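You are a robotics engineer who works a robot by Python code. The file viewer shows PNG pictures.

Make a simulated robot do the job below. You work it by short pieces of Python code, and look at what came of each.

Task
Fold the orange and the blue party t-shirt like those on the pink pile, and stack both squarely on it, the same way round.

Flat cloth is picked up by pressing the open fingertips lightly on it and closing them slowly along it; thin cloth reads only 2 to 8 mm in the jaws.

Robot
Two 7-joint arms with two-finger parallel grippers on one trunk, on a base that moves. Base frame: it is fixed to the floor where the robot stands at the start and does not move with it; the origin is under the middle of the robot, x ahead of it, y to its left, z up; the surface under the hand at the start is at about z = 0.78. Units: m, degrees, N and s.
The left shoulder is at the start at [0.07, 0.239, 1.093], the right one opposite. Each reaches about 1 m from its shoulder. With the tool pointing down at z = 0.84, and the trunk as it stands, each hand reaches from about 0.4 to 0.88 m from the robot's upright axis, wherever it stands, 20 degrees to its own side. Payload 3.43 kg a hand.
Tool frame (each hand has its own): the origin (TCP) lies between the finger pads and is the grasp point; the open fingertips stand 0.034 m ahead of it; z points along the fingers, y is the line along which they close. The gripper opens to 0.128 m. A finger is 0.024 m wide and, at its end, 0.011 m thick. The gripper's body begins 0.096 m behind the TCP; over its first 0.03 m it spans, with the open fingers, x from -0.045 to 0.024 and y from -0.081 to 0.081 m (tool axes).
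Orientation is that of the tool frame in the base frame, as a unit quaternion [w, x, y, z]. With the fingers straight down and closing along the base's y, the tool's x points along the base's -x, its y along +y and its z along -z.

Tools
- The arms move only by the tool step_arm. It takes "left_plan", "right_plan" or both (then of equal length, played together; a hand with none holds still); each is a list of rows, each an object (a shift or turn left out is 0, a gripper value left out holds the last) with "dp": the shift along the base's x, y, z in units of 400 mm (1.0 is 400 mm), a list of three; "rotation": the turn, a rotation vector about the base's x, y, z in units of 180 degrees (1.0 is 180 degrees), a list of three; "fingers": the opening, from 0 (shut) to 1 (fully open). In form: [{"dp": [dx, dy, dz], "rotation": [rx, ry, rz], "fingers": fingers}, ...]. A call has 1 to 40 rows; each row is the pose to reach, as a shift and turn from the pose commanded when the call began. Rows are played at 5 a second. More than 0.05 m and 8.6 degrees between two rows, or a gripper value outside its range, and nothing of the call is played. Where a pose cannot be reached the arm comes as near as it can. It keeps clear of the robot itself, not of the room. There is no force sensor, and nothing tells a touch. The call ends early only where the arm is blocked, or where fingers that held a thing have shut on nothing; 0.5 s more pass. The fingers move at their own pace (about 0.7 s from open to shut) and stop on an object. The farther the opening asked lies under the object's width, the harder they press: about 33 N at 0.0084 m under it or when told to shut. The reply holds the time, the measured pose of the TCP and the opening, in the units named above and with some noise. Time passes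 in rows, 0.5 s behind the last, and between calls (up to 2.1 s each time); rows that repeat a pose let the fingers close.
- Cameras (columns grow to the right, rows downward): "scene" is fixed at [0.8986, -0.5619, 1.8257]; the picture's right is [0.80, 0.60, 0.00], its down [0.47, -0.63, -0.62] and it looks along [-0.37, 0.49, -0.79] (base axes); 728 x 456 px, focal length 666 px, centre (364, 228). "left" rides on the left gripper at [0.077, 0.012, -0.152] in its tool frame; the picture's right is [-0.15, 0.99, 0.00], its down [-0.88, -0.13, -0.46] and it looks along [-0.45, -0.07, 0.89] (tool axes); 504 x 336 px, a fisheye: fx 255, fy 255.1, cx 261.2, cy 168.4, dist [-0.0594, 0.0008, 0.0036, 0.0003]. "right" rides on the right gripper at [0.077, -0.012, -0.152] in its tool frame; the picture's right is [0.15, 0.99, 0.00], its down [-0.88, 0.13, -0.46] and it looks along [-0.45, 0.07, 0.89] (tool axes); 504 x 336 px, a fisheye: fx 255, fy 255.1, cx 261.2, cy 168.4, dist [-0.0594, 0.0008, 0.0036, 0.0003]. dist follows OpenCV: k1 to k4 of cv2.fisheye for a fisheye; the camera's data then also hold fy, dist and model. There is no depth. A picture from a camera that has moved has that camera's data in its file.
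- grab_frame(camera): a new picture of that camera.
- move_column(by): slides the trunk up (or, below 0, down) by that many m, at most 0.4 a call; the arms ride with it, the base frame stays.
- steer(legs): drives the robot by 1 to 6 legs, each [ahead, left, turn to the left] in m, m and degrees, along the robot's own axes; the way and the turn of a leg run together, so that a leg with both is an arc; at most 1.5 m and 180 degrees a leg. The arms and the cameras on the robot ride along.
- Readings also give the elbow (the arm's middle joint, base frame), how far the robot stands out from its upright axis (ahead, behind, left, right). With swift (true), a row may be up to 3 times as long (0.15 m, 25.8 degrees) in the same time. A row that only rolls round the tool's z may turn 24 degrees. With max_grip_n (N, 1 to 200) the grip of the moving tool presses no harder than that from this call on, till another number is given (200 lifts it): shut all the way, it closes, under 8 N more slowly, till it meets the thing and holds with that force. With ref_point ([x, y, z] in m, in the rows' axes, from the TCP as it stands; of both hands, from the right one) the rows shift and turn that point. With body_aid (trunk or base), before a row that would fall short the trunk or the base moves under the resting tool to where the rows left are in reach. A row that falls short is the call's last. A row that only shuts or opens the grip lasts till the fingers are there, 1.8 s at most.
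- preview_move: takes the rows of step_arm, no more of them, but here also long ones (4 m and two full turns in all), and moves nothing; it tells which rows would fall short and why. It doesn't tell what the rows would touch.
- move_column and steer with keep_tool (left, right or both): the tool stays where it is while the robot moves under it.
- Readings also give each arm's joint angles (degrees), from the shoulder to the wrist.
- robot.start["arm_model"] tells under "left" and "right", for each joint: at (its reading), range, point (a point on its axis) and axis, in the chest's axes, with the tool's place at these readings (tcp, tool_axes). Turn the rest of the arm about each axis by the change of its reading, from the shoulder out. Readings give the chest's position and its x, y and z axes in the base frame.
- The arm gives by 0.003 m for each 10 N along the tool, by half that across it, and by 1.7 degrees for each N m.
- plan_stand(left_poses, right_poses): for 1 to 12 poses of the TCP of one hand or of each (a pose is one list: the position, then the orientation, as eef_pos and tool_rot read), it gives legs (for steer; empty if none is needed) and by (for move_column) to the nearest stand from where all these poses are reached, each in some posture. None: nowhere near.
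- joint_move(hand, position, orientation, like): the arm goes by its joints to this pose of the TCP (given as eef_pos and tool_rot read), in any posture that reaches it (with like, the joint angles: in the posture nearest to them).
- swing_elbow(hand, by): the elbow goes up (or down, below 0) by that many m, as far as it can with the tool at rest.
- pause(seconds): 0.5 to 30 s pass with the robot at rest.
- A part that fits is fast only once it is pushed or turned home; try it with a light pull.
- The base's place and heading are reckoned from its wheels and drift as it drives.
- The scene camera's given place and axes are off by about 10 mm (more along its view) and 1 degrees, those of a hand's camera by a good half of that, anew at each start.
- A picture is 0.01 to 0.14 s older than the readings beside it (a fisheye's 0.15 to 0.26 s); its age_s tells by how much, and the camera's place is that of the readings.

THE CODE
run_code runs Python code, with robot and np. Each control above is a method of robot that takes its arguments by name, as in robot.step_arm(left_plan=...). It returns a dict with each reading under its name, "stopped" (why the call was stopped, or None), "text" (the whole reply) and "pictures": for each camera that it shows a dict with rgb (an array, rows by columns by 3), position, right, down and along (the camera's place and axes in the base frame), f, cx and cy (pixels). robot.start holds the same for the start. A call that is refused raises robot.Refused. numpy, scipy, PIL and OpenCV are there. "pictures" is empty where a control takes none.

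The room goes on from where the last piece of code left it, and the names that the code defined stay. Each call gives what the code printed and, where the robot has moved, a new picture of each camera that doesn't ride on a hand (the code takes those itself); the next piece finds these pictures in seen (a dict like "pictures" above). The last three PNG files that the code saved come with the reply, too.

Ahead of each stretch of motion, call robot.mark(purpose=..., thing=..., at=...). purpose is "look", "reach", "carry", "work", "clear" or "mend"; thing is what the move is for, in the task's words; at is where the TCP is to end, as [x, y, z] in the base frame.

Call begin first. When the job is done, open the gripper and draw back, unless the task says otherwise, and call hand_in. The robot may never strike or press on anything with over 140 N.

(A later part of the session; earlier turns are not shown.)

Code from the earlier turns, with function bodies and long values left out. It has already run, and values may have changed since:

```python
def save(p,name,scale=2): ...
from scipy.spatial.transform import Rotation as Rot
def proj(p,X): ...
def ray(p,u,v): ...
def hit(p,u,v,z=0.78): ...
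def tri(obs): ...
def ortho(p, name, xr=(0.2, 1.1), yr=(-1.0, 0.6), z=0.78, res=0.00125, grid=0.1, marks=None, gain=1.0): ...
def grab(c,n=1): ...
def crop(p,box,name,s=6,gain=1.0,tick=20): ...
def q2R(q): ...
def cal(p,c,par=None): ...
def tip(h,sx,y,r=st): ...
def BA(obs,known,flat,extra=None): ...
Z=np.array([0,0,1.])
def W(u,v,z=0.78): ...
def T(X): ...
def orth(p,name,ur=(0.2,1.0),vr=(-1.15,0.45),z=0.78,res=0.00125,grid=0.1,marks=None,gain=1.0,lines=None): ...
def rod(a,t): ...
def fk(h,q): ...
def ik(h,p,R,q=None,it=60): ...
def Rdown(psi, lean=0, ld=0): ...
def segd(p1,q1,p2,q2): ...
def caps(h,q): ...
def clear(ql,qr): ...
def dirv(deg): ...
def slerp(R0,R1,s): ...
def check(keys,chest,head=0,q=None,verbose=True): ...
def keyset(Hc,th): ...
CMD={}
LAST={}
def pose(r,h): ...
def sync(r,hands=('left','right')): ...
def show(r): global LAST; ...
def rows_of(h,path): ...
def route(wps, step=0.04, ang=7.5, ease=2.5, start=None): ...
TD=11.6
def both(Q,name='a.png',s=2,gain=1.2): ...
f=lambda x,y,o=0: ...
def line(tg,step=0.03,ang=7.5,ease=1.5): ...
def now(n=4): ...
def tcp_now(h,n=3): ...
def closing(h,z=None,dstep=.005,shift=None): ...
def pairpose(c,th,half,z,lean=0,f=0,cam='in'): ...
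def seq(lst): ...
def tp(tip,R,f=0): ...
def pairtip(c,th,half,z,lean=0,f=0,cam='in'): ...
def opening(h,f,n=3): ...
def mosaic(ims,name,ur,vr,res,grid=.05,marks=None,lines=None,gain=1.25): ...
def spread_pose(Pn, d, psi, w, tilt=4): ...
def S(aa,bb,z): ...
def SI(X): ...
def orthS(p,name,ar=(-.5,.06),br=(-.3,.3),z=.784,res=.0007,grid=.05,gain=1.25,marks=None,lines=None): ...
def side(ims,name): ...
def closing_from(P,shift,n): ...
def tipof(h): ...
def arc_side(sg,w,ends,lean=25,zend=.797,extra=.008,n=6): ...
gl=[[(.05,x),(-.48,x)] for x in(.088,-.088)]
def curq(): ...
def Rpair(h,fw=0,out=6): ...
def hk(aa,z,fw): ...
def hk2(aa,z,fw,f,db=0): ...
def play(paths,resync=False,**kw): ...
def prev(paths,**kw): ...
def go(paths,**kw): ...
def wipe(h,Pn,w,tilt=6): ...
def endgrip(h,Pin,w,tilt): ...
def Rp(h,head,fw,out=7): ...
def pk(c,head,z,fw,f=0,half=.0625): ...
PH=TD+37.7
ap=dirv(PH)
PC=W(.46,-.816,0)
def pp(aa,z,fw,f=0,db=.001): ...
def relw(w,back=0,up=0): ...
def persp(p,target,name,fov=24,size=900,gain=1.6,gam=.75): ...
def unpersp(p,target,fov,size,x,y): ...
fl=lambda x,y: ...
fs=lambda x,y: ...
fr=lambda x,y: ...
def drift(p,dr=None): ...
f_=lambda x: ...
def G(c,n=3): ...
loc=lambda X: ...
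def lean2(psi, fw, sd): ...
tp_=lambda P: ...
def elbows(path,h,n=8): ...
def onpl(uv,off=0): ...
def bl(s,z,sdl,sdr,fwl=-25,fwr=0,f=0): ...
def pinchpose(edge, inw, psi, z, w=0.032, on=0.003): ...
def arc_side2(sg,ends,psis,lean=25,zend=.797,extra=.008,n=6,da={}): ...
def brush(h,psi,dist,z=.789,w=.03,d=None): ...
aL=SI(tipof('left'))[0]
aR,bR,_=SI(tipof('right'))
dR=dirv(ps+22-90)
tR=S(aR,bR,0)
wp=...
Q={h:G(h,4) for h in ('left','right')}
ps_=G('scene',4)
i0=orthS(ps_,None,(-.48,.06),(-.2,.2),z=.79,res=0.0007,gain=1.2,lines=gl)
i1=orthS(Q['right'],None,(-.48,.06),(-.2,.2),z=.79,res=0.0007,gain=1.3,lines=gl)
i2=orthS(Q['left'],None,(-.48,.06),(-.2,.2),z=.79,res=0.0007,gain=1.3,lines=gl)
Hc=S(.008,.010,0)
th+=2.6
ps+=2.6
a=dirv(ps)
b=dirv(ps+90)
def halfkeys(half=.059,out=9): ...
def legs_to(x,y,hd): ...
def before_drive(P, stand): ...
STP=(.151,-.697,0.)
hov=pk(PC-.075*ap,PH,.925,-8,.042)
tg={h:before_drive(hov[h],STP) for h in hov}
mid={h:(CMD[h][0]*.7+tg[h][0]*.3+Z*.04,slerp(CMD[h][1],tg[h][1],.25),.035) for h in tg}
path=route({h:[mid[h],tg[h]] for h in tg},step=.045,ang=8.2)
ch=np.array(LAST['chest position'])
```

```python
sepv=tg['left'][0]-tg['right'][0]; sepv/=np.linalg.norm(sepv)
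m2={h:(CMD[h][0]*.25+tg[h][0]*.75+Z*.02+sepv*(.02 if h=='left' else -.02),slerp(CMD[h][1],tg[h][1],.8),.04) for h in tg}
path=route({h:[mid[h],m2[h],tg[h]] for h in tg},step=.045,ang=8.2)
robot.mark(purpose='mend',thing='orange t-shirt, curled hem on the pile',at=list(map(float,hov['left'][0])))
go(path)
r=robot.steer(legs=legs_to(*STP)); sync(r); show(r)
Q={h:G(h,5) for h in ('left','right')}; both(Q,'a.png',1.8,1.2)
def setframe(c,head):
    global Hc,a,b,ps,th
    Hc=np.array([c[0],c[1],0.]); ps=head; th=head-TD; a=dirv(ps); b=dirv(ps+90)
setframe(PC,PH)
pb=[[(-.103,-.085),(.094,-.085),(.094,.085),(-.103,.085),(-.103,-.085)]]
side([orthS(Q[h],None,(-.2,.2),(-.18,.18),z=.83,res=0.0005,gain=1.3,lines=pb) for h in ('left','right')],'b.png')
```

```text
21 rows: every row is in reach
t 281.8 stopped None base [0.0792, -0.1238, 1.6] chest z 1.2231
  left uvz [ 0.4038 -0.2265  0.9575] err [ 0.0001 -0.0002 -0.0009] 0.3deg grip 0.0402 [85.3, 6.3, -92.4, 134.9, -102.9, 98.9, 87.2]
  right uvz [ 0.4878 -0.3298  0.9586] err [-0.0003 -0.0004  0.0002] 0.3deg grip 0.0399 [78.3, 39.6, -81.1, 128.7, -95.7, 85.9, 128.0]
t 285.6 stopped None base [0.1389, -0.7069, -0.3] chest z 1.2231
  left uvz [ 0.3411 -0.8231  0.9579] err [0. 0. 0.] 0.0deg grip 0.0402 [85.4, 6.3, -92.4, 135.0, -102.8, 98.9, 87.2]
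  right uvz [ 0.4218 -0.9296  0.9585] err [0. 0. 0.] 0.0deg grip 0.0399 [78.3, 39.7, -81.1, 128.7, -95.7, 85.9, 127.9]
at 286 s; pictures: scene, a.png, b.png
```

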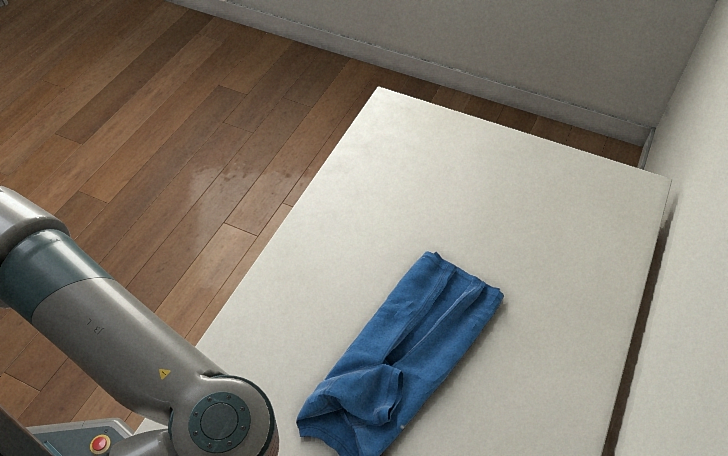

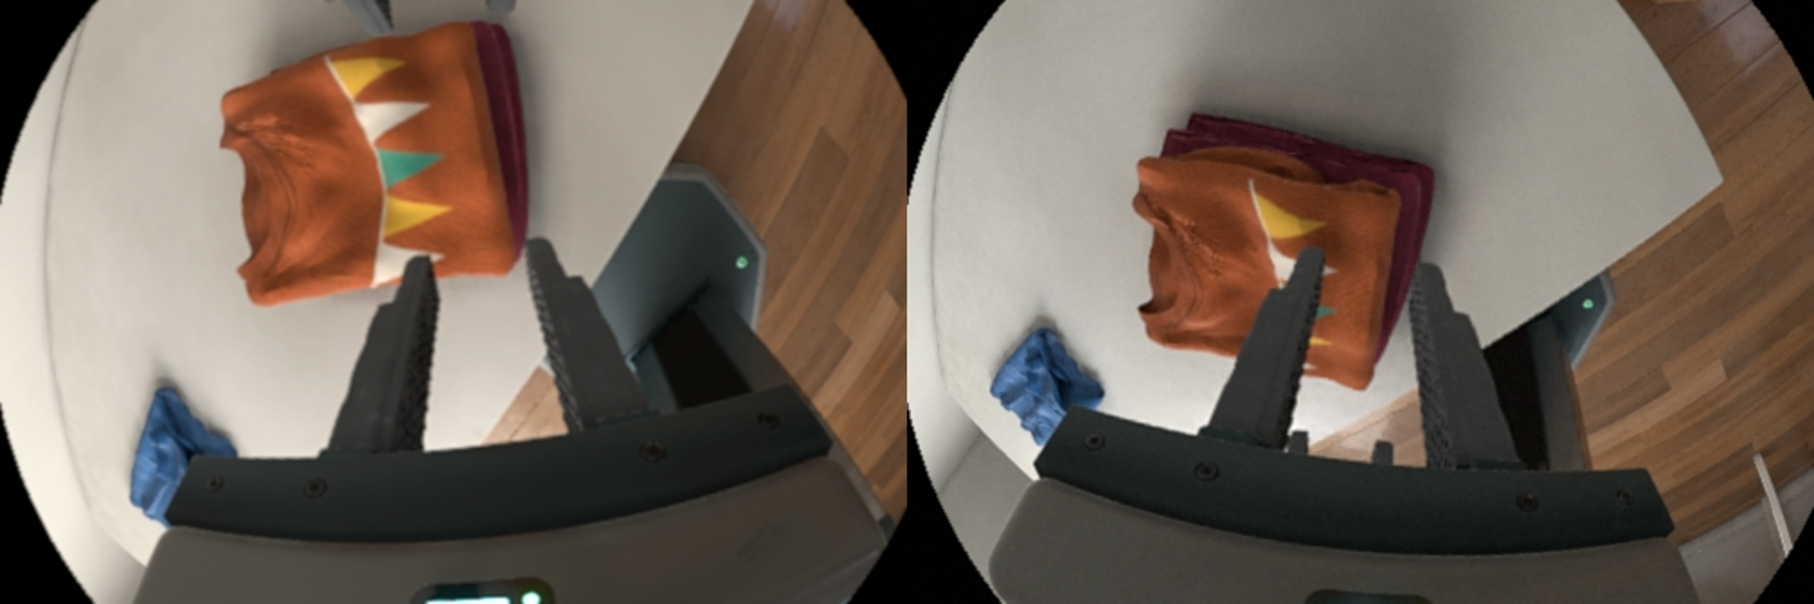

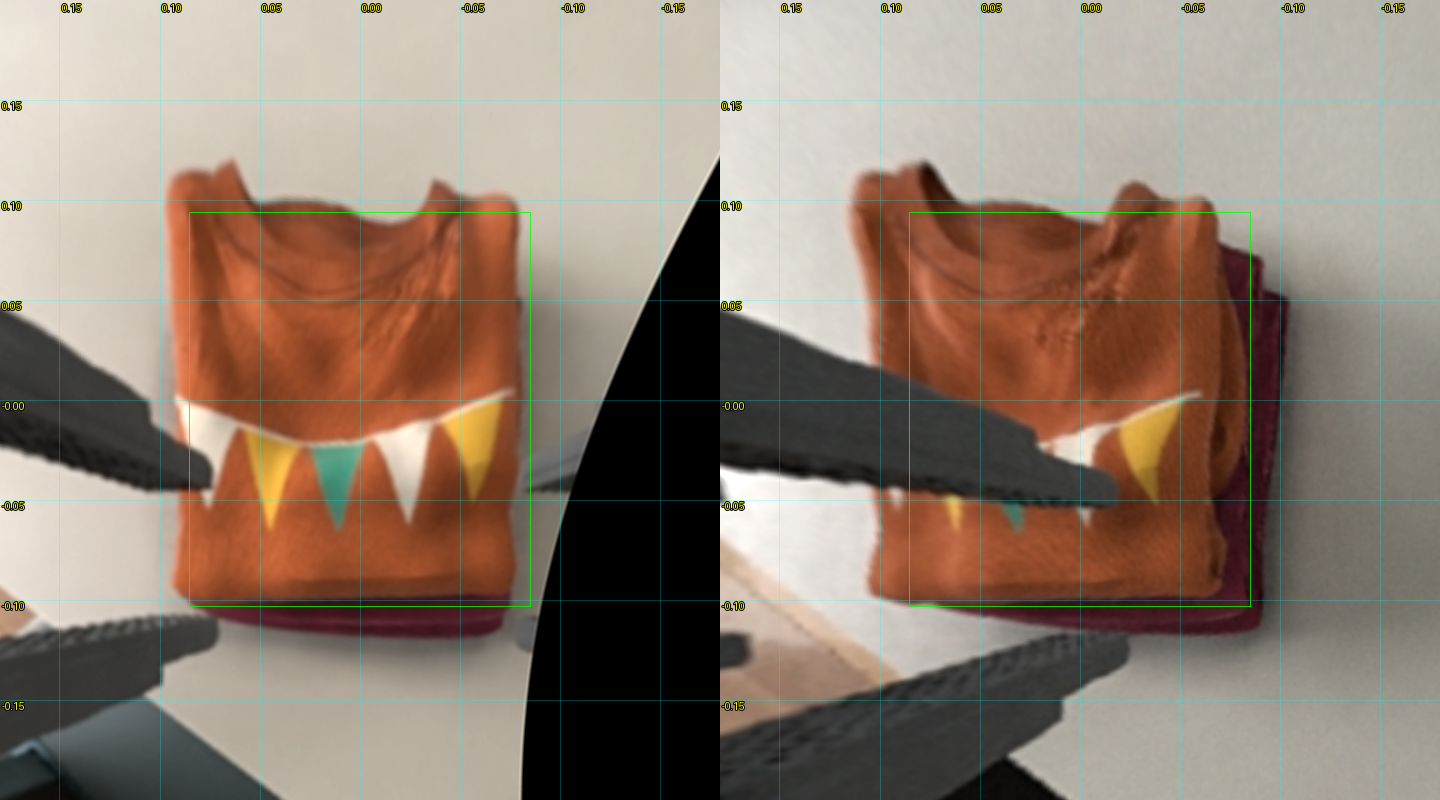

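```python
Q={h:G(h,10) for h in ('left','right')}
crop(Q['left'],(110,0,310,180),'a.png',6,1.6)
crop(Q['right'],(110,45,310,225),'b.png',6,1.8)
print(SI(Q['left']['position']),SI(Q['right']['position']))
```

```text
[-0.1281  0.0082  1.1157] [-0.1109 -0.168   1.0992]
at 286 s; pictures: a.png, b.png
```

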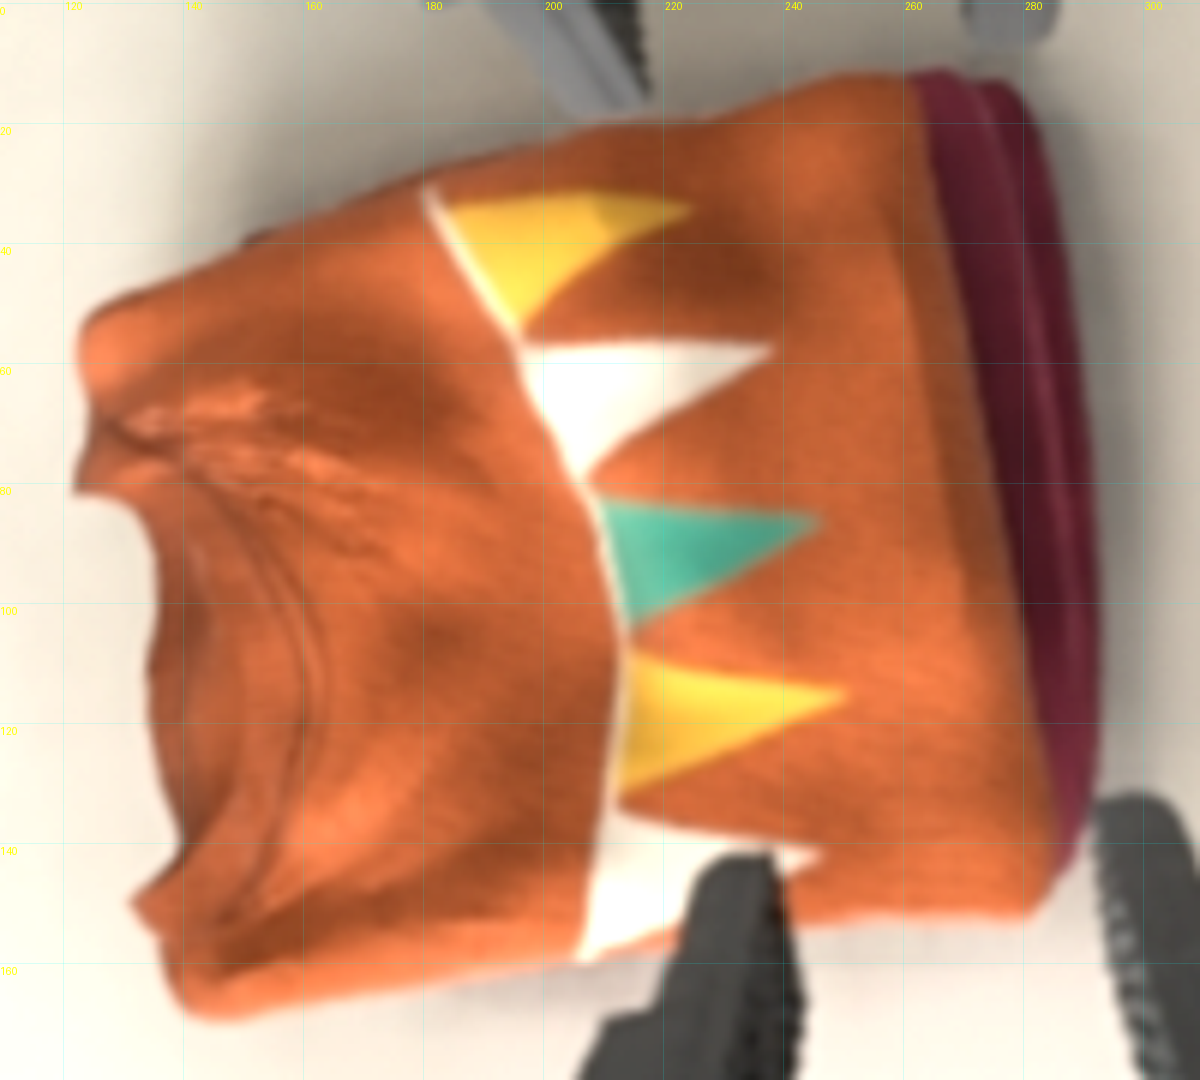

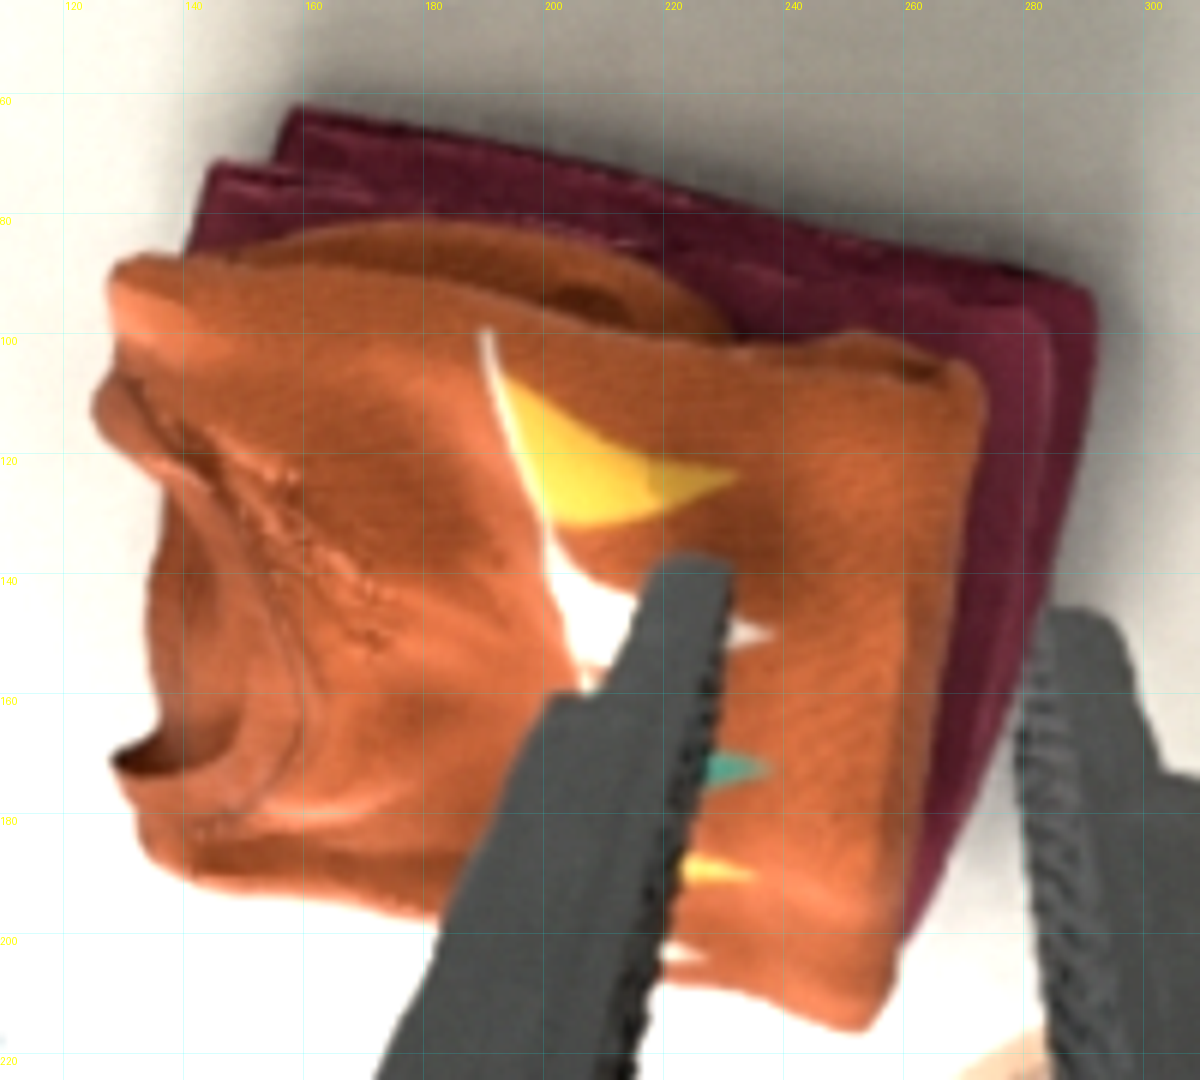

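```python
def tr(l,r_):
    X=tri([(Q['left'],*l),(Q['right'],*r_)])
    X=X[0] if isinstance(X,tuple) else X
    return SI(X), np.round([np.linalg.norm(proj(Q[h],X)-np.array(p)) for h,p in (('left',l),('right',r_))],1)
for nm,l,r_ in [('string end',(180.5,30.5),(190.5,99.5)),('yellow tip',(225.5,34.3),(233,123.5)),('white tip',(239,57.5),(239,150)),('green tip',(247.5,86.5),(238.5,172.5)),('yellow2 tip',(251,115),(235.5,190.5)),('white2 tip',(247,142),(228,204)),('neck+',(131,150),(128,171)),('neck-',(122,81),(125,112)),('or corner+',(282,152),(254,216)),('or corner-',(260,12),(271,106)),('pink top corner',(268,12),(282,98)),('pink low corner',(278,14),(291,94))]:
    print(nm,*tr(l,r_))
for z in (.80,.815,.821):
    print(z,'pink far corner',SI(hit(Q['right'],146,72,z)),'near corner',SI(hit(Q['right'],283,98,z)),'edge L',SI(hit(Q['left'],284,70,z)),SI(hit(Q['left'],290,120,z)), 'low far',SI(hit(Q['right'],159,63,z)),'low near',SI(hit(Q['right'],291,94,z)))
```

```text
string end [-0.0067 -0.07    0.8541] [0.2 0.2]
yellow tip [-0.0579 -0.0504  0.8546] [0.1 0.1]
white tip [-0.0687 -0.021   0.8578] [0. 0.]
green tip [-0.0714  0.0111  0.8555] [0.6 0.5]
yellow2 tip [-0.0697  0.042   0.8529] [0.4 0.3]
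white2 tip [-0.0602  0.0715  0.8499] [0.2 0.2]
neck+ [0.1038 0.0603 0.8482] [0.3 0.3]
neck- [ 0.0987 -0.0356  0.8424] [0.2 0.2]
or corner+ [-0.0971  0.0888  0.8442] [0.8 0.7]
or corner- [-0.0949 -0.0726  0.8385] [0.7 0.7]
pink top corner [-0.1031 -0.0772  0.8169] [0.5 0.5]
pink low corner [-0.1128 -0.0781  0.796 ] [0.1 0.1]
0.8 pink far corner [ 0.0888 -0.0817  0.8   ] near corner [-0.1044 -0.0721  0.8   ] edge L [-0.1084 -0.0024  0.8   ] [-0.1067  0.0614  0.8   ] low far [ 0.067 -0.096  0.8  ] low near [-0.113  -0.0793  0.8   ]
0.815 pink far corner [ 0.0788 -0.086   0.815 ] near corner [-0.1047 -0.0769  0.815 ] edge L [-0.1093 -0.0019  0.815 ] [-0.1077  0.0588  0.815 ] low far [ 0.0581 -0.0996  0.815 ] low near [-0.1129 -0.0838  0.815 ]
0.821 pink far corner [ 0.0748 -0.0877  0.821 ] near corner [-0.1048 -0.0788  0.821 ] edge L [-0.1097 -0.0017  0.821 ] [-0.1081  0.0578  0.821 ] low far [ 0.0545 -0.1011  0.821 ] low near [-0.1128 -0.0855  0.821 ]
at 286 s; pictures: none, as the robot has not moved
```

```python
setframe(S(-.010,.002,0),48.0); PC=Hc.copy(); PH=ps; ap=a.copy()
BB={'left':.004+.0625,'right':.004-.0625}
ain=-.060
k1={h:endgrip(h,S(ain,BB[h],.872),.052,10) for h in BB}
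k2={h:endgrip(h,S(ain,BB[h],.8325),.052,10) for h in BB}
path=route(seq([k1,k2]),step=.02,ease=3)
robot.mark(purpose='mend',thing='orange t-shirt, grip its fold end',at=list(map(float,k2['left'][0])))
go(path)
Q={h:G(h,5) for h in ('left','right')}; both(Q,'a.png',1.8,1.5)
```

```text
8 rows: every row is in reach
t 287.8 stopped None base [0.139, -0.7069, -0.3] chest z 1.2237
  left uvz [ 0.3351 -0.8176  0.862 ] err [-0.0002  0.0004  0.0008] 0.2deg grip 0.0504 [76.7, 5.9, -104.0, 132.3, -117.8, 97.4, 85.8]
  right uvz [ 0.4143 -0.9246  0.8622] err [-0.0001  0.0006  0.001 ] 0.4deg grip 0.0531 [68.1, 40.4, -86.5, 127.8, -110.6, 79.3, 127.4]
at 288 s; pictures: scene, a.png
```

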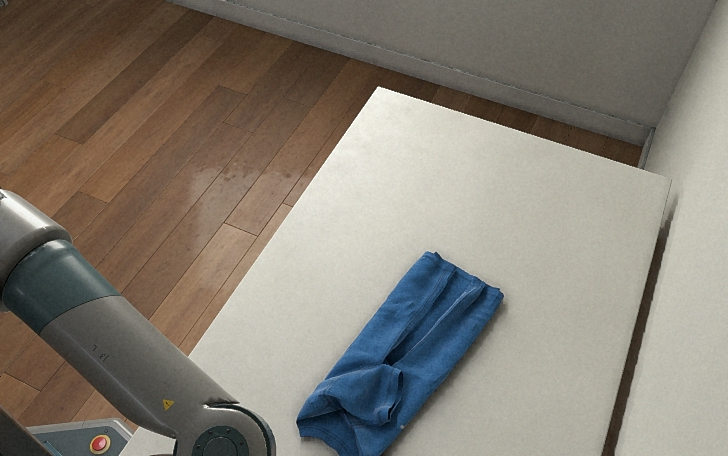

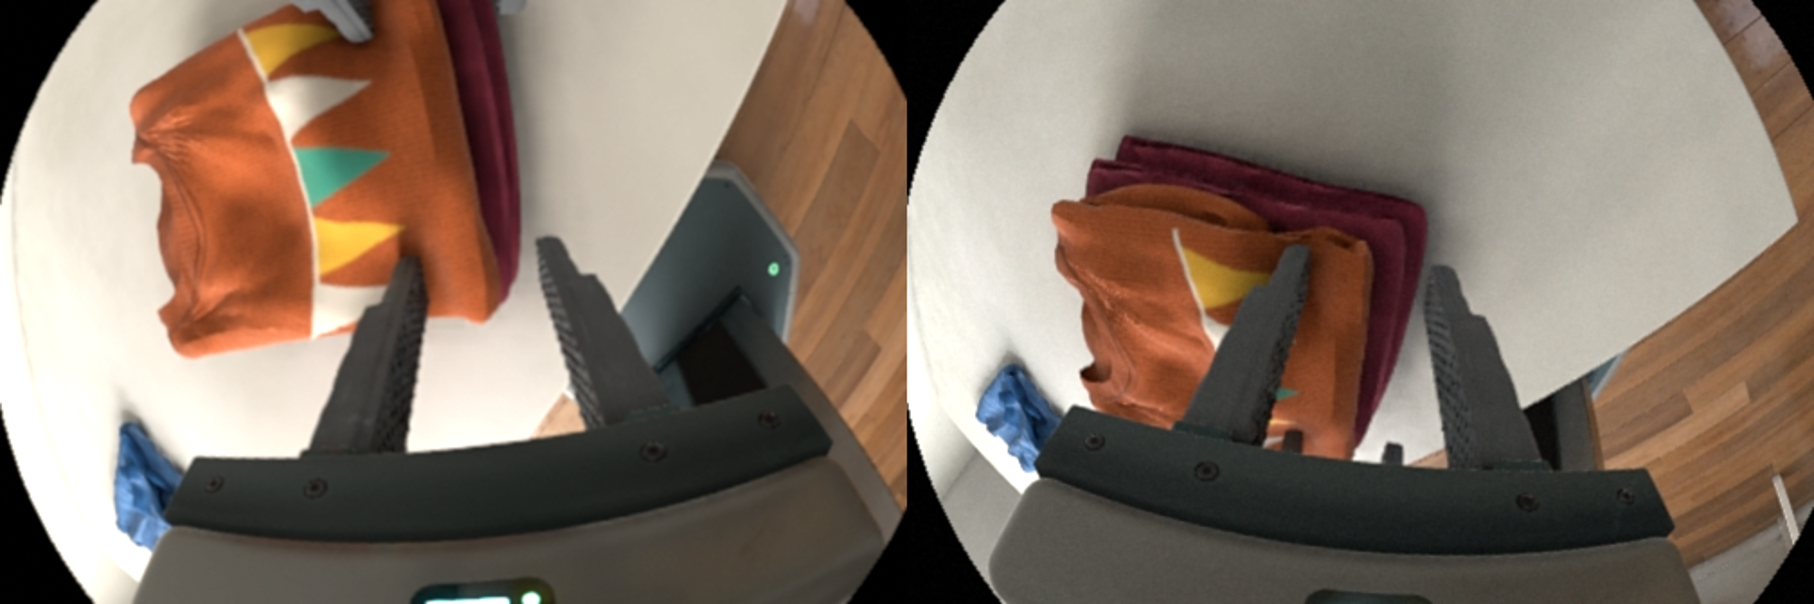

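```python
L=[]
for w,tilt,z in [(.046,10.5,.8325),(.040,11.5,.8323),(.034,13,.832),(.028,14.5,.8318),(.022,16,.8315),(.016,17,.8312),(.010,17,.831)]:
    L.append({h:endgrip(h,S(ain,BB[h],z),w,tilt) for h in BB})
last={h:(L[-1][h][0],L[-1][h][1],0.) for h in BB}
L+= [last,last]
go(seq(L))
Q={h:G(h,5) for h in ('left','right')}; both(Q,'a.png',1.8,1.5)
```

```text
9 rows: every row is in reach
t 294.8 stopped None base [0.1389, -0.707, -0.3] chest z 1.2233
  left uvz [ 0.3488 -0.8074  0.8631] err [-0.0001  0.0005  0.0013] 0.3deg grip 0.0081 [81.7, 2.5, -109.5, 131.9, -117.0, 98.4, 89.6]
  right uvz [ 0.4279 -0.9148  0.8635] err [-0.0001  0.0004  0.0017] 0.1deg grip 0.0081 [65.9, 41.6, -85.1, 128.9, -115.9, 74.7, 127.2]
at 295 s; pictures: scene, a.png
```

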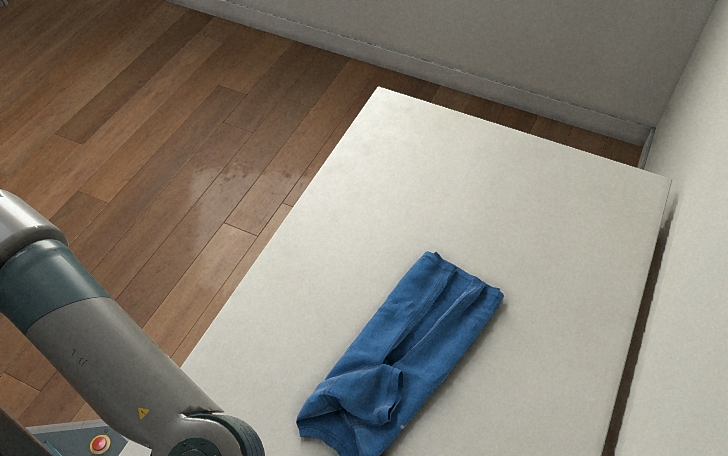

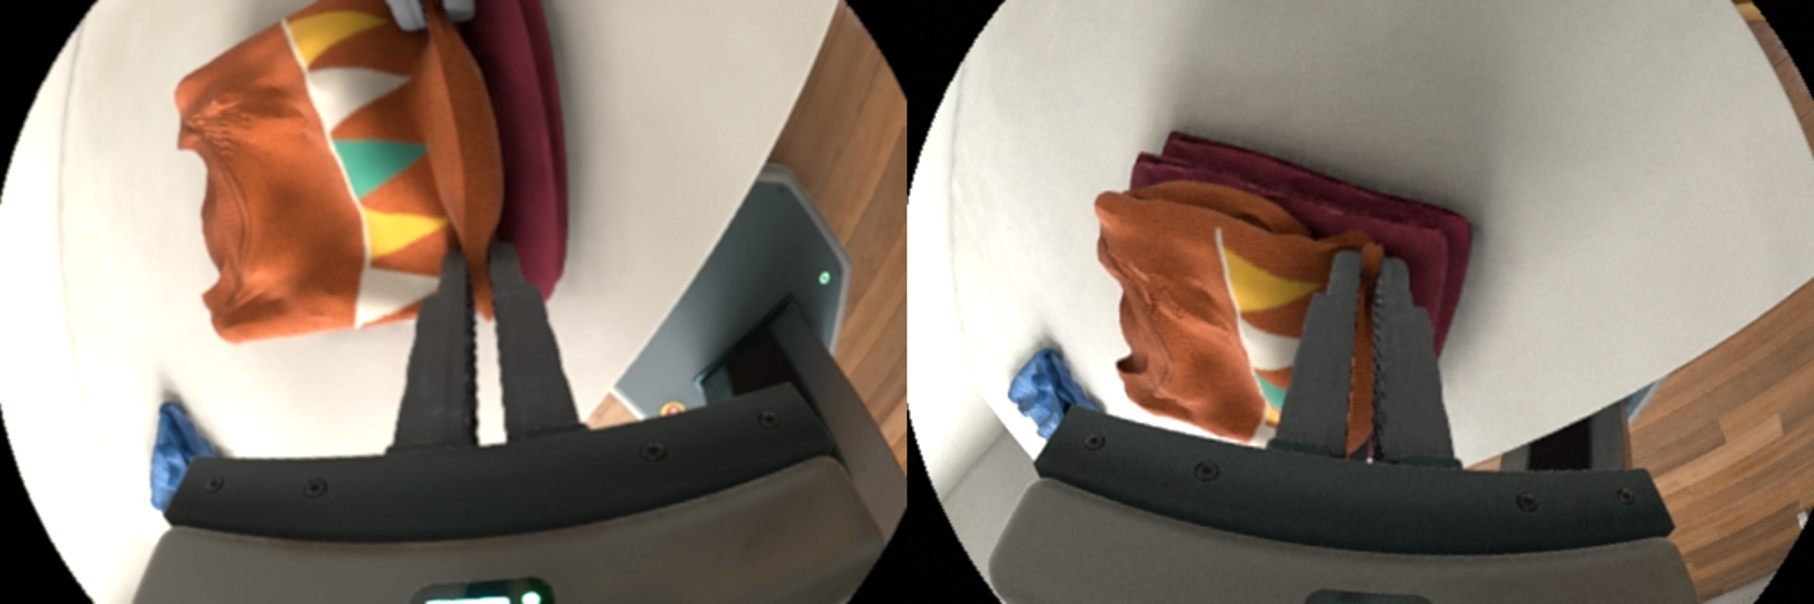

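```python
def PK(aa,z,fw,bb=.004,f=0,half=.0625): return pk(S(aa,bb,0),ps,z,fw,f,half)
print(SI(tipof('left')),SI(tipof('right')))
K=[PK(-.060,.875,-17),PK(-.025,.95,-15),PK(.04,1.01,-12),PK(.125,1.04,-10)]
path=route(seq(K),step=.03,ease=3)
robot.mark(purpose='mend',thing='orange t-shirt, lift it to let the hem drop',at=list(map(float,K[-1]['left'][0])))
go(path)
Q={h:G(h,6) for h in ('left','right')}; both(Q,'a.png',1.8,1.6)
```

```text
[-0.0648  0.0665  0.8295] [-0.0648 -0.0585  0.8295]
14 rows: every row is in reach
t 299.0 stopped None base [0.139, -0.7069, -0.3] chest z 1.223
  left uvz [ 0.505  -0.6928  1.0733] err [0.0002 0.0002 0.0001] 0.2deg grip 0.0078 [103.1, 35.8, -90.5, 129.4, -89.4, 92.2, 51.1]
  right uvz [ 0.5848 -0.7992  1.0734] err [0.0009 0.001  0.0002] 0.3deg grip 0.0072 [89.7, 14.5, -76.6, 94.3, -88.7, 91.4, 120.8]
at 300 s; pictures: scene, a.png
```

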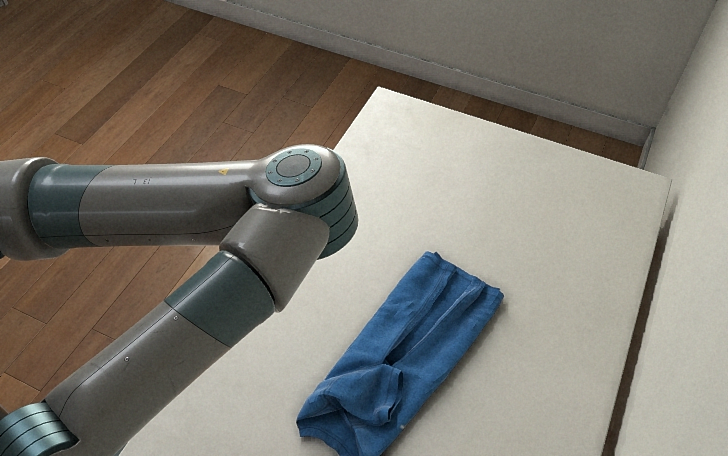

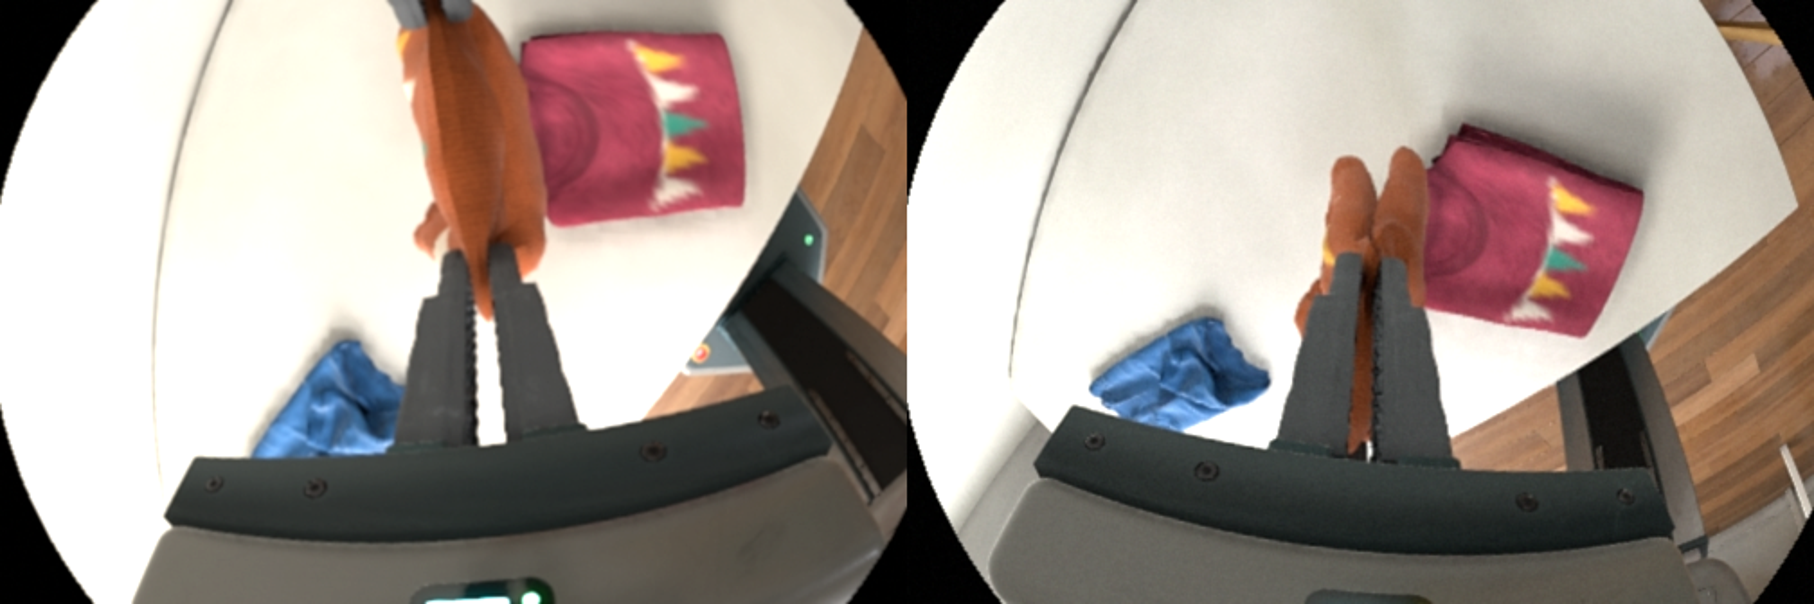

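```python
Q={h:G(h,10) for h in ('left','right')}
pb=[[(-.1,-.085),(.09,-.085),(.09,.085),(-.1,.085),(-.1,-.085)]]
side([orthS(Q[h],None,(-.15,.2),(-.15,.15),z=.819,res=0.0004,gain=1.3,lines=pb) for h in ('left','right')],'a.png')
crop(Q['right'],(200,60,330,200),'b.png',7,1.5)
crop(Q['left'],(200,0,330,180),'c.png',6,1.5)
print(SI(Q['left']['position']),SI(Q['right']['position']))
```

```text
[0.0841 0.0123 1.23  ] [ 0.1051 -0.1627  1.2145]
at 300 s; pictures: a.png, b.png, c.png
```

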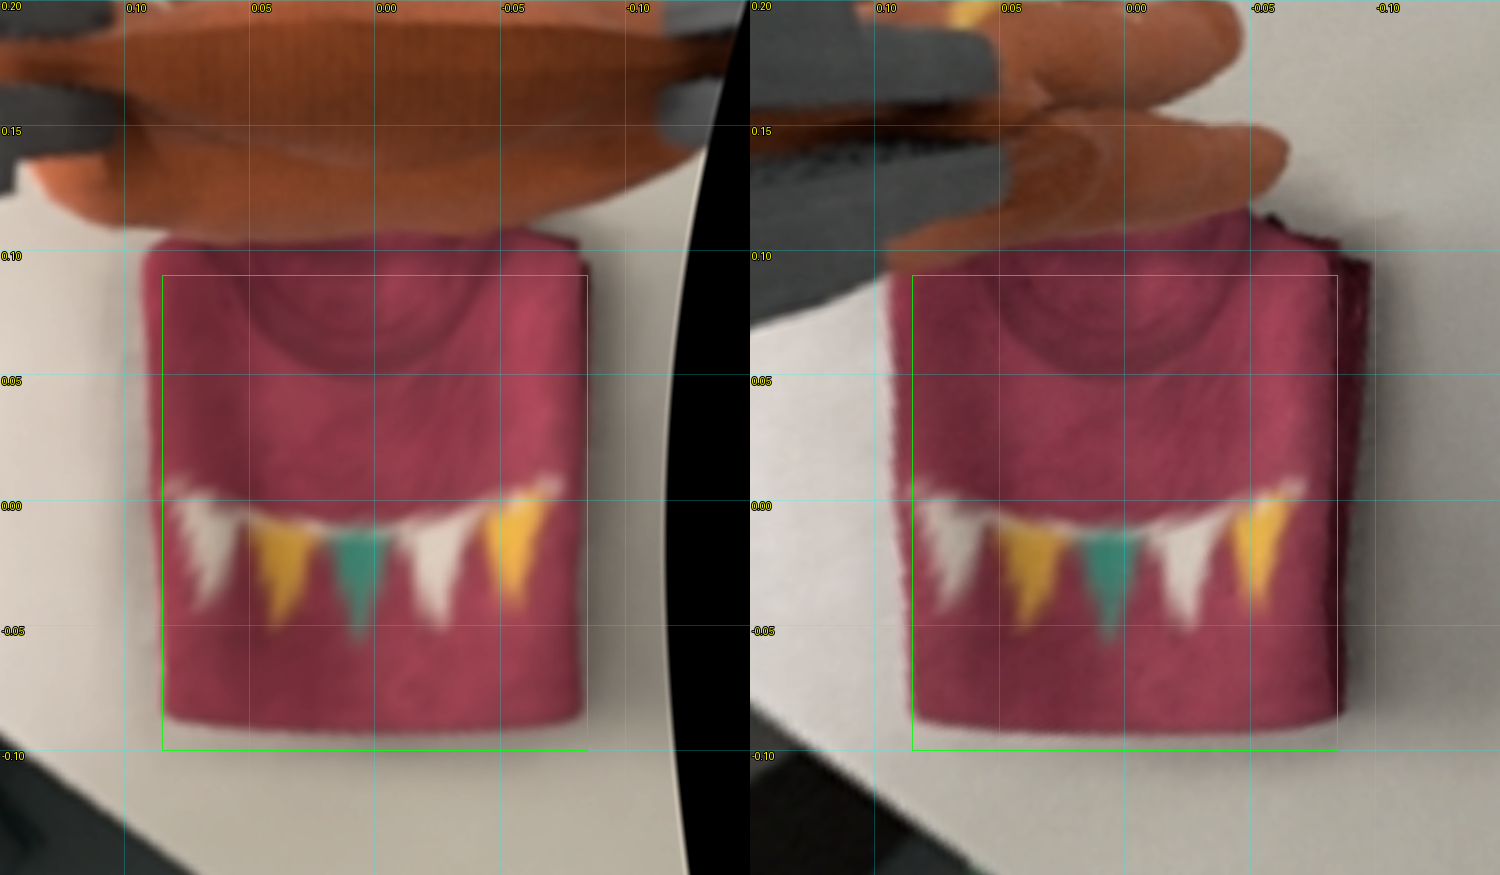

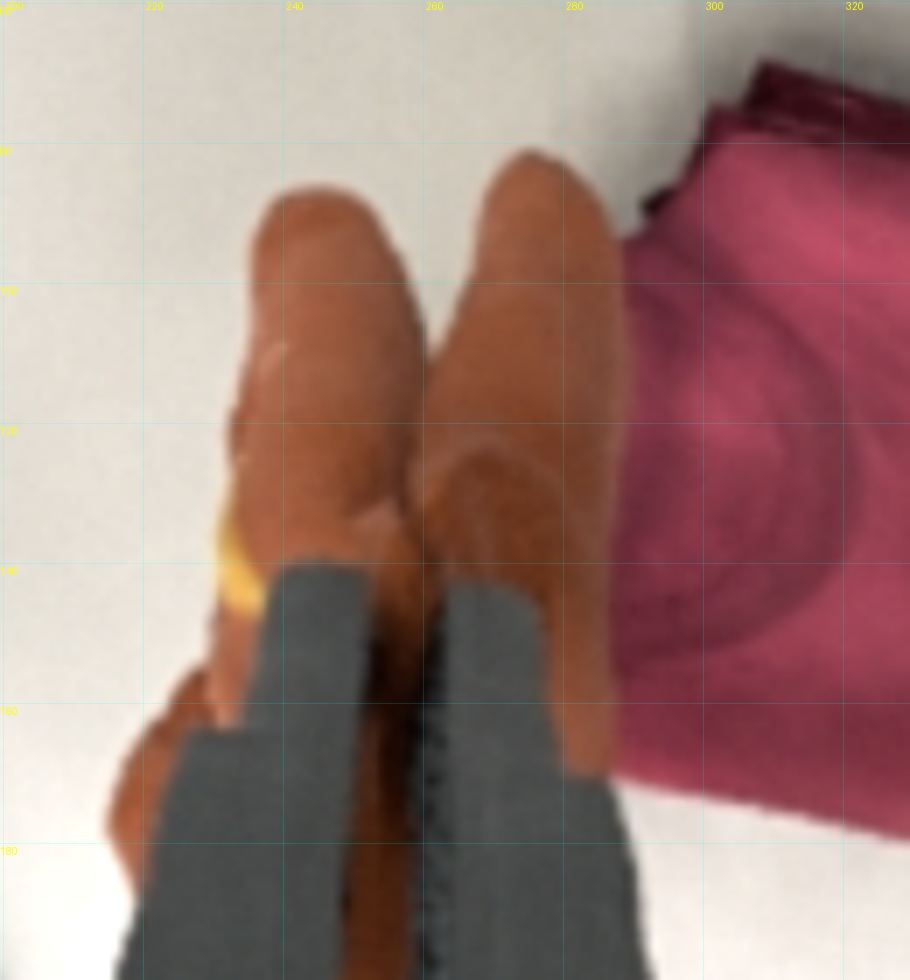

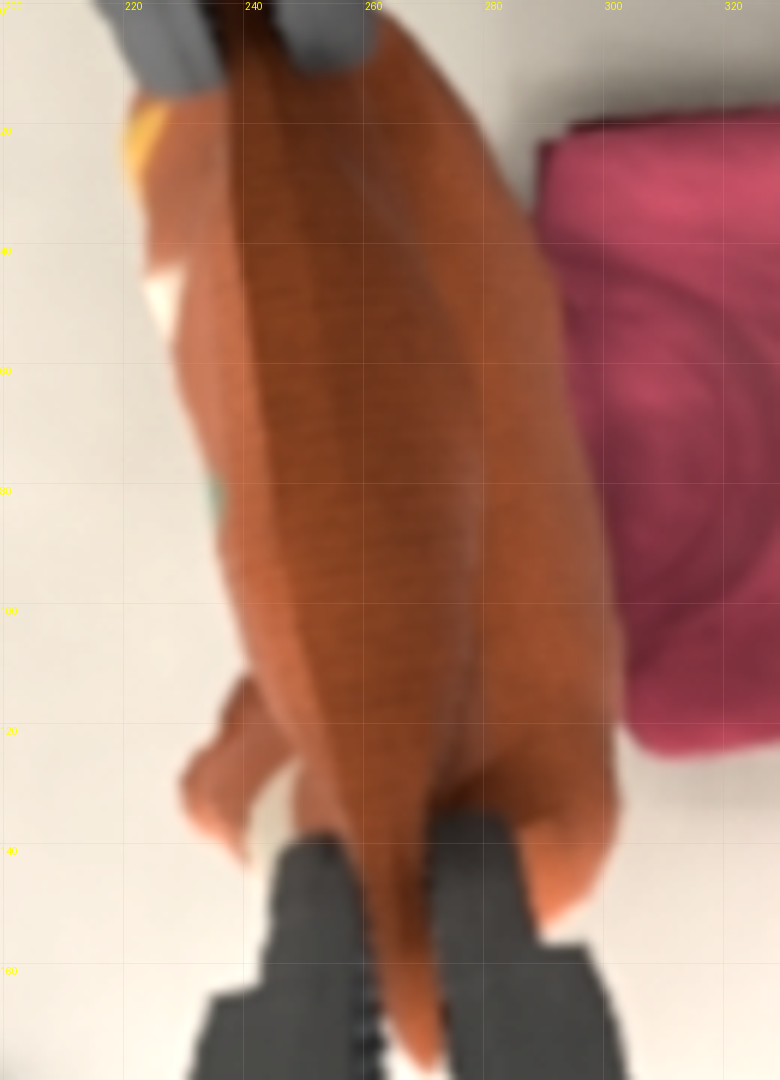

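```python
E=np.array([.110,.823])
def onarc(deg,rad,fw): 
    t=np.radians(deg); return PK(E[0]-rad*np.sin(t),E[1]+rad*np.cos(t),fw)
K=[PK(.138,1.01,-10),PK(.132,.982,-10),onarc(8,.158,-13),onarc(25,.162,-19),onarc(42,.167,-25),onarc(55,.171,-29)]
path=route(seq(K),step=.018,ease=3)
robot.mark(purpose='mend',thing='orange t-shirt, lay it flat on the pile',at=list(map(float,PK(-.07,.832,-33)['left'][0])))
go(path)
Q={h:G(h,6) for h in ('left','right')}; both(Q,'a.png',1.8,1.6)
crop(Q['right'],(110,40,330,220),'b.png',5,1.8)
```

```text
18 rows: every row is in reach
t 304.7 stopped None base [0.139, -0.707, -0.3] chest z 1.2242
  left uvz [ 0.3711 -0.7906  0.9504] err [-0.0005  0.0007 -0.0002] 0.2deg grip 0.0078 [99.3, -3.4, -110.0, 134.6, -102.1, 98.4, 95.1]
  right uvz [ 0.4505 -0.8981  0.951 ] err [-0.0002  0.0004  0.0004] 0.1deg grip 0.0069 [70.3, 43.5, -78.9, 134.5, -115.7, 71.4, 130.0]
at 305 s; pictures: scene, a.png, b.png
```

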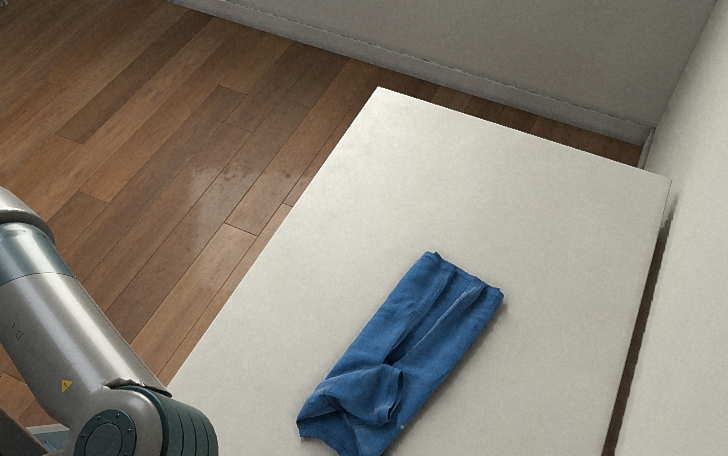

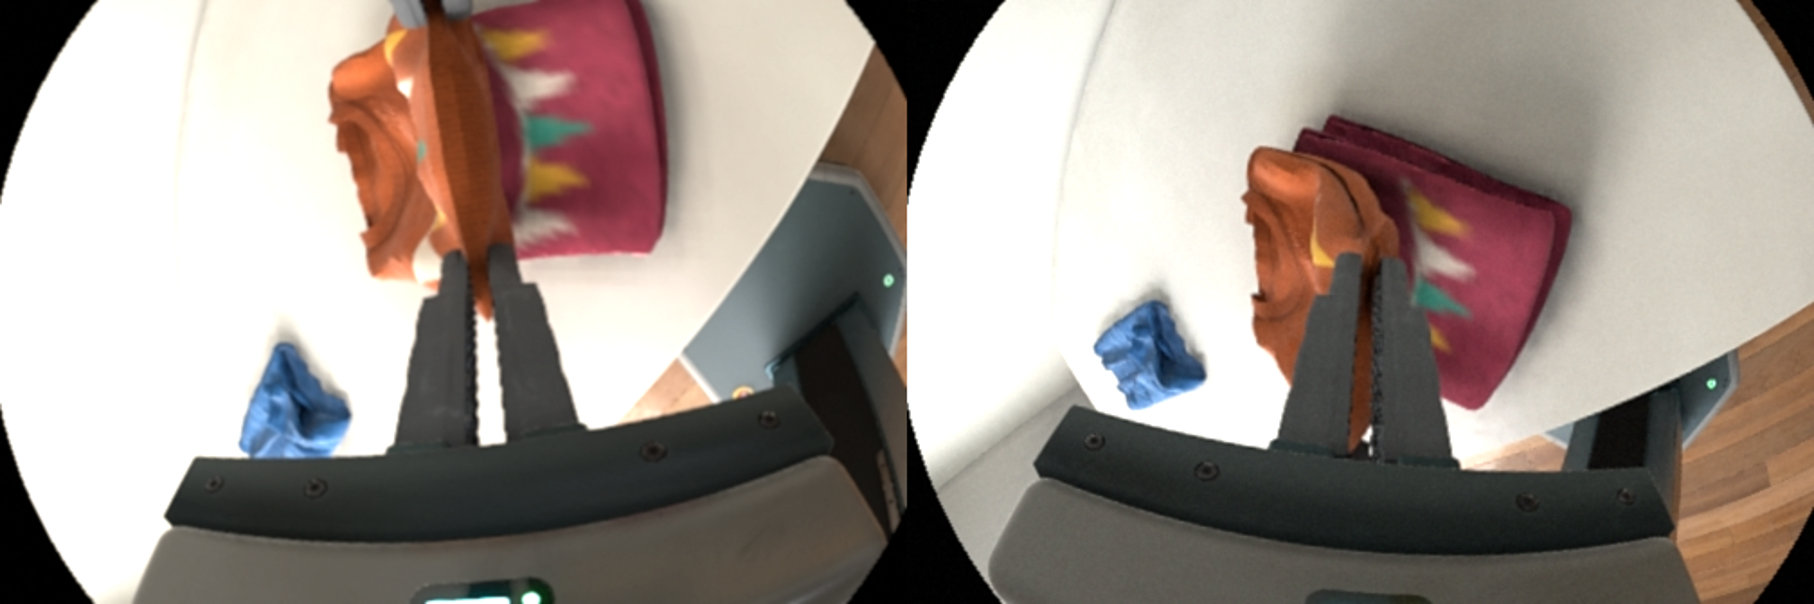

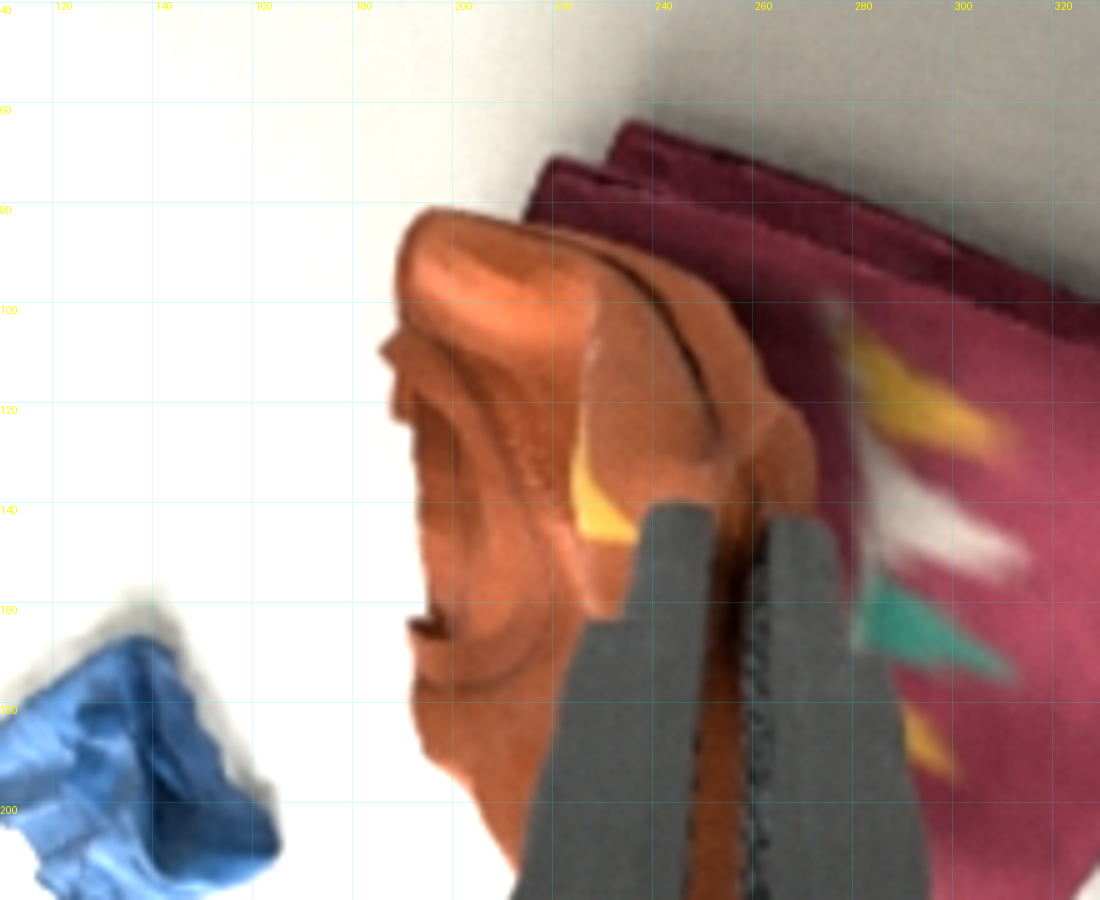

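```python
K=[onarc(67,.176,-31),onarc(78,.180,-33),PK(-.071,.833,-33)]
path=route(seq(K),step=.016,ease=3)
go(path)
Q={h:G(h,6) for h in ('left','right')}; both(Q,'a.png',1.8,1.4)
pb=[[(-.097,-.083),(.104,-.083),(.104,.09),(-.097,.09),(-.097,-.083)]]
side([orthS(Q[h],None,(-.15,.2),(-.15,.15),z=.838,res=0.0004,gain=1.3,lines=pb) for h in ('left','right')],'b.png')
crop(Q['right'],(110,40,330,220),'c.png',5,1.8)
```

```text
10 rows: every row is in reach
t 307.2 stopped None base [0.1389, -0.707, -0.3] chest z 1.2229
  left uvz [ 0.3368 -0.8156  0.8623] err [-0.0002  0.0011  0.001 ] 0.5deg grip 0.0078 [89.5, -14.1, -120.1, 127.1, -109.5, 100.3, 101.7]
  right uvz [ 0.4158 -0.9229  0.8623] err [-0.0003  0.0011  0.001 ] 0.3deg grip 0.0069 [57.1, 50.7, -82.7, 135.9, -131.5, 61.1, 126.4]
at 311 s; pictures: scene, a.png, b.png, c.png
```

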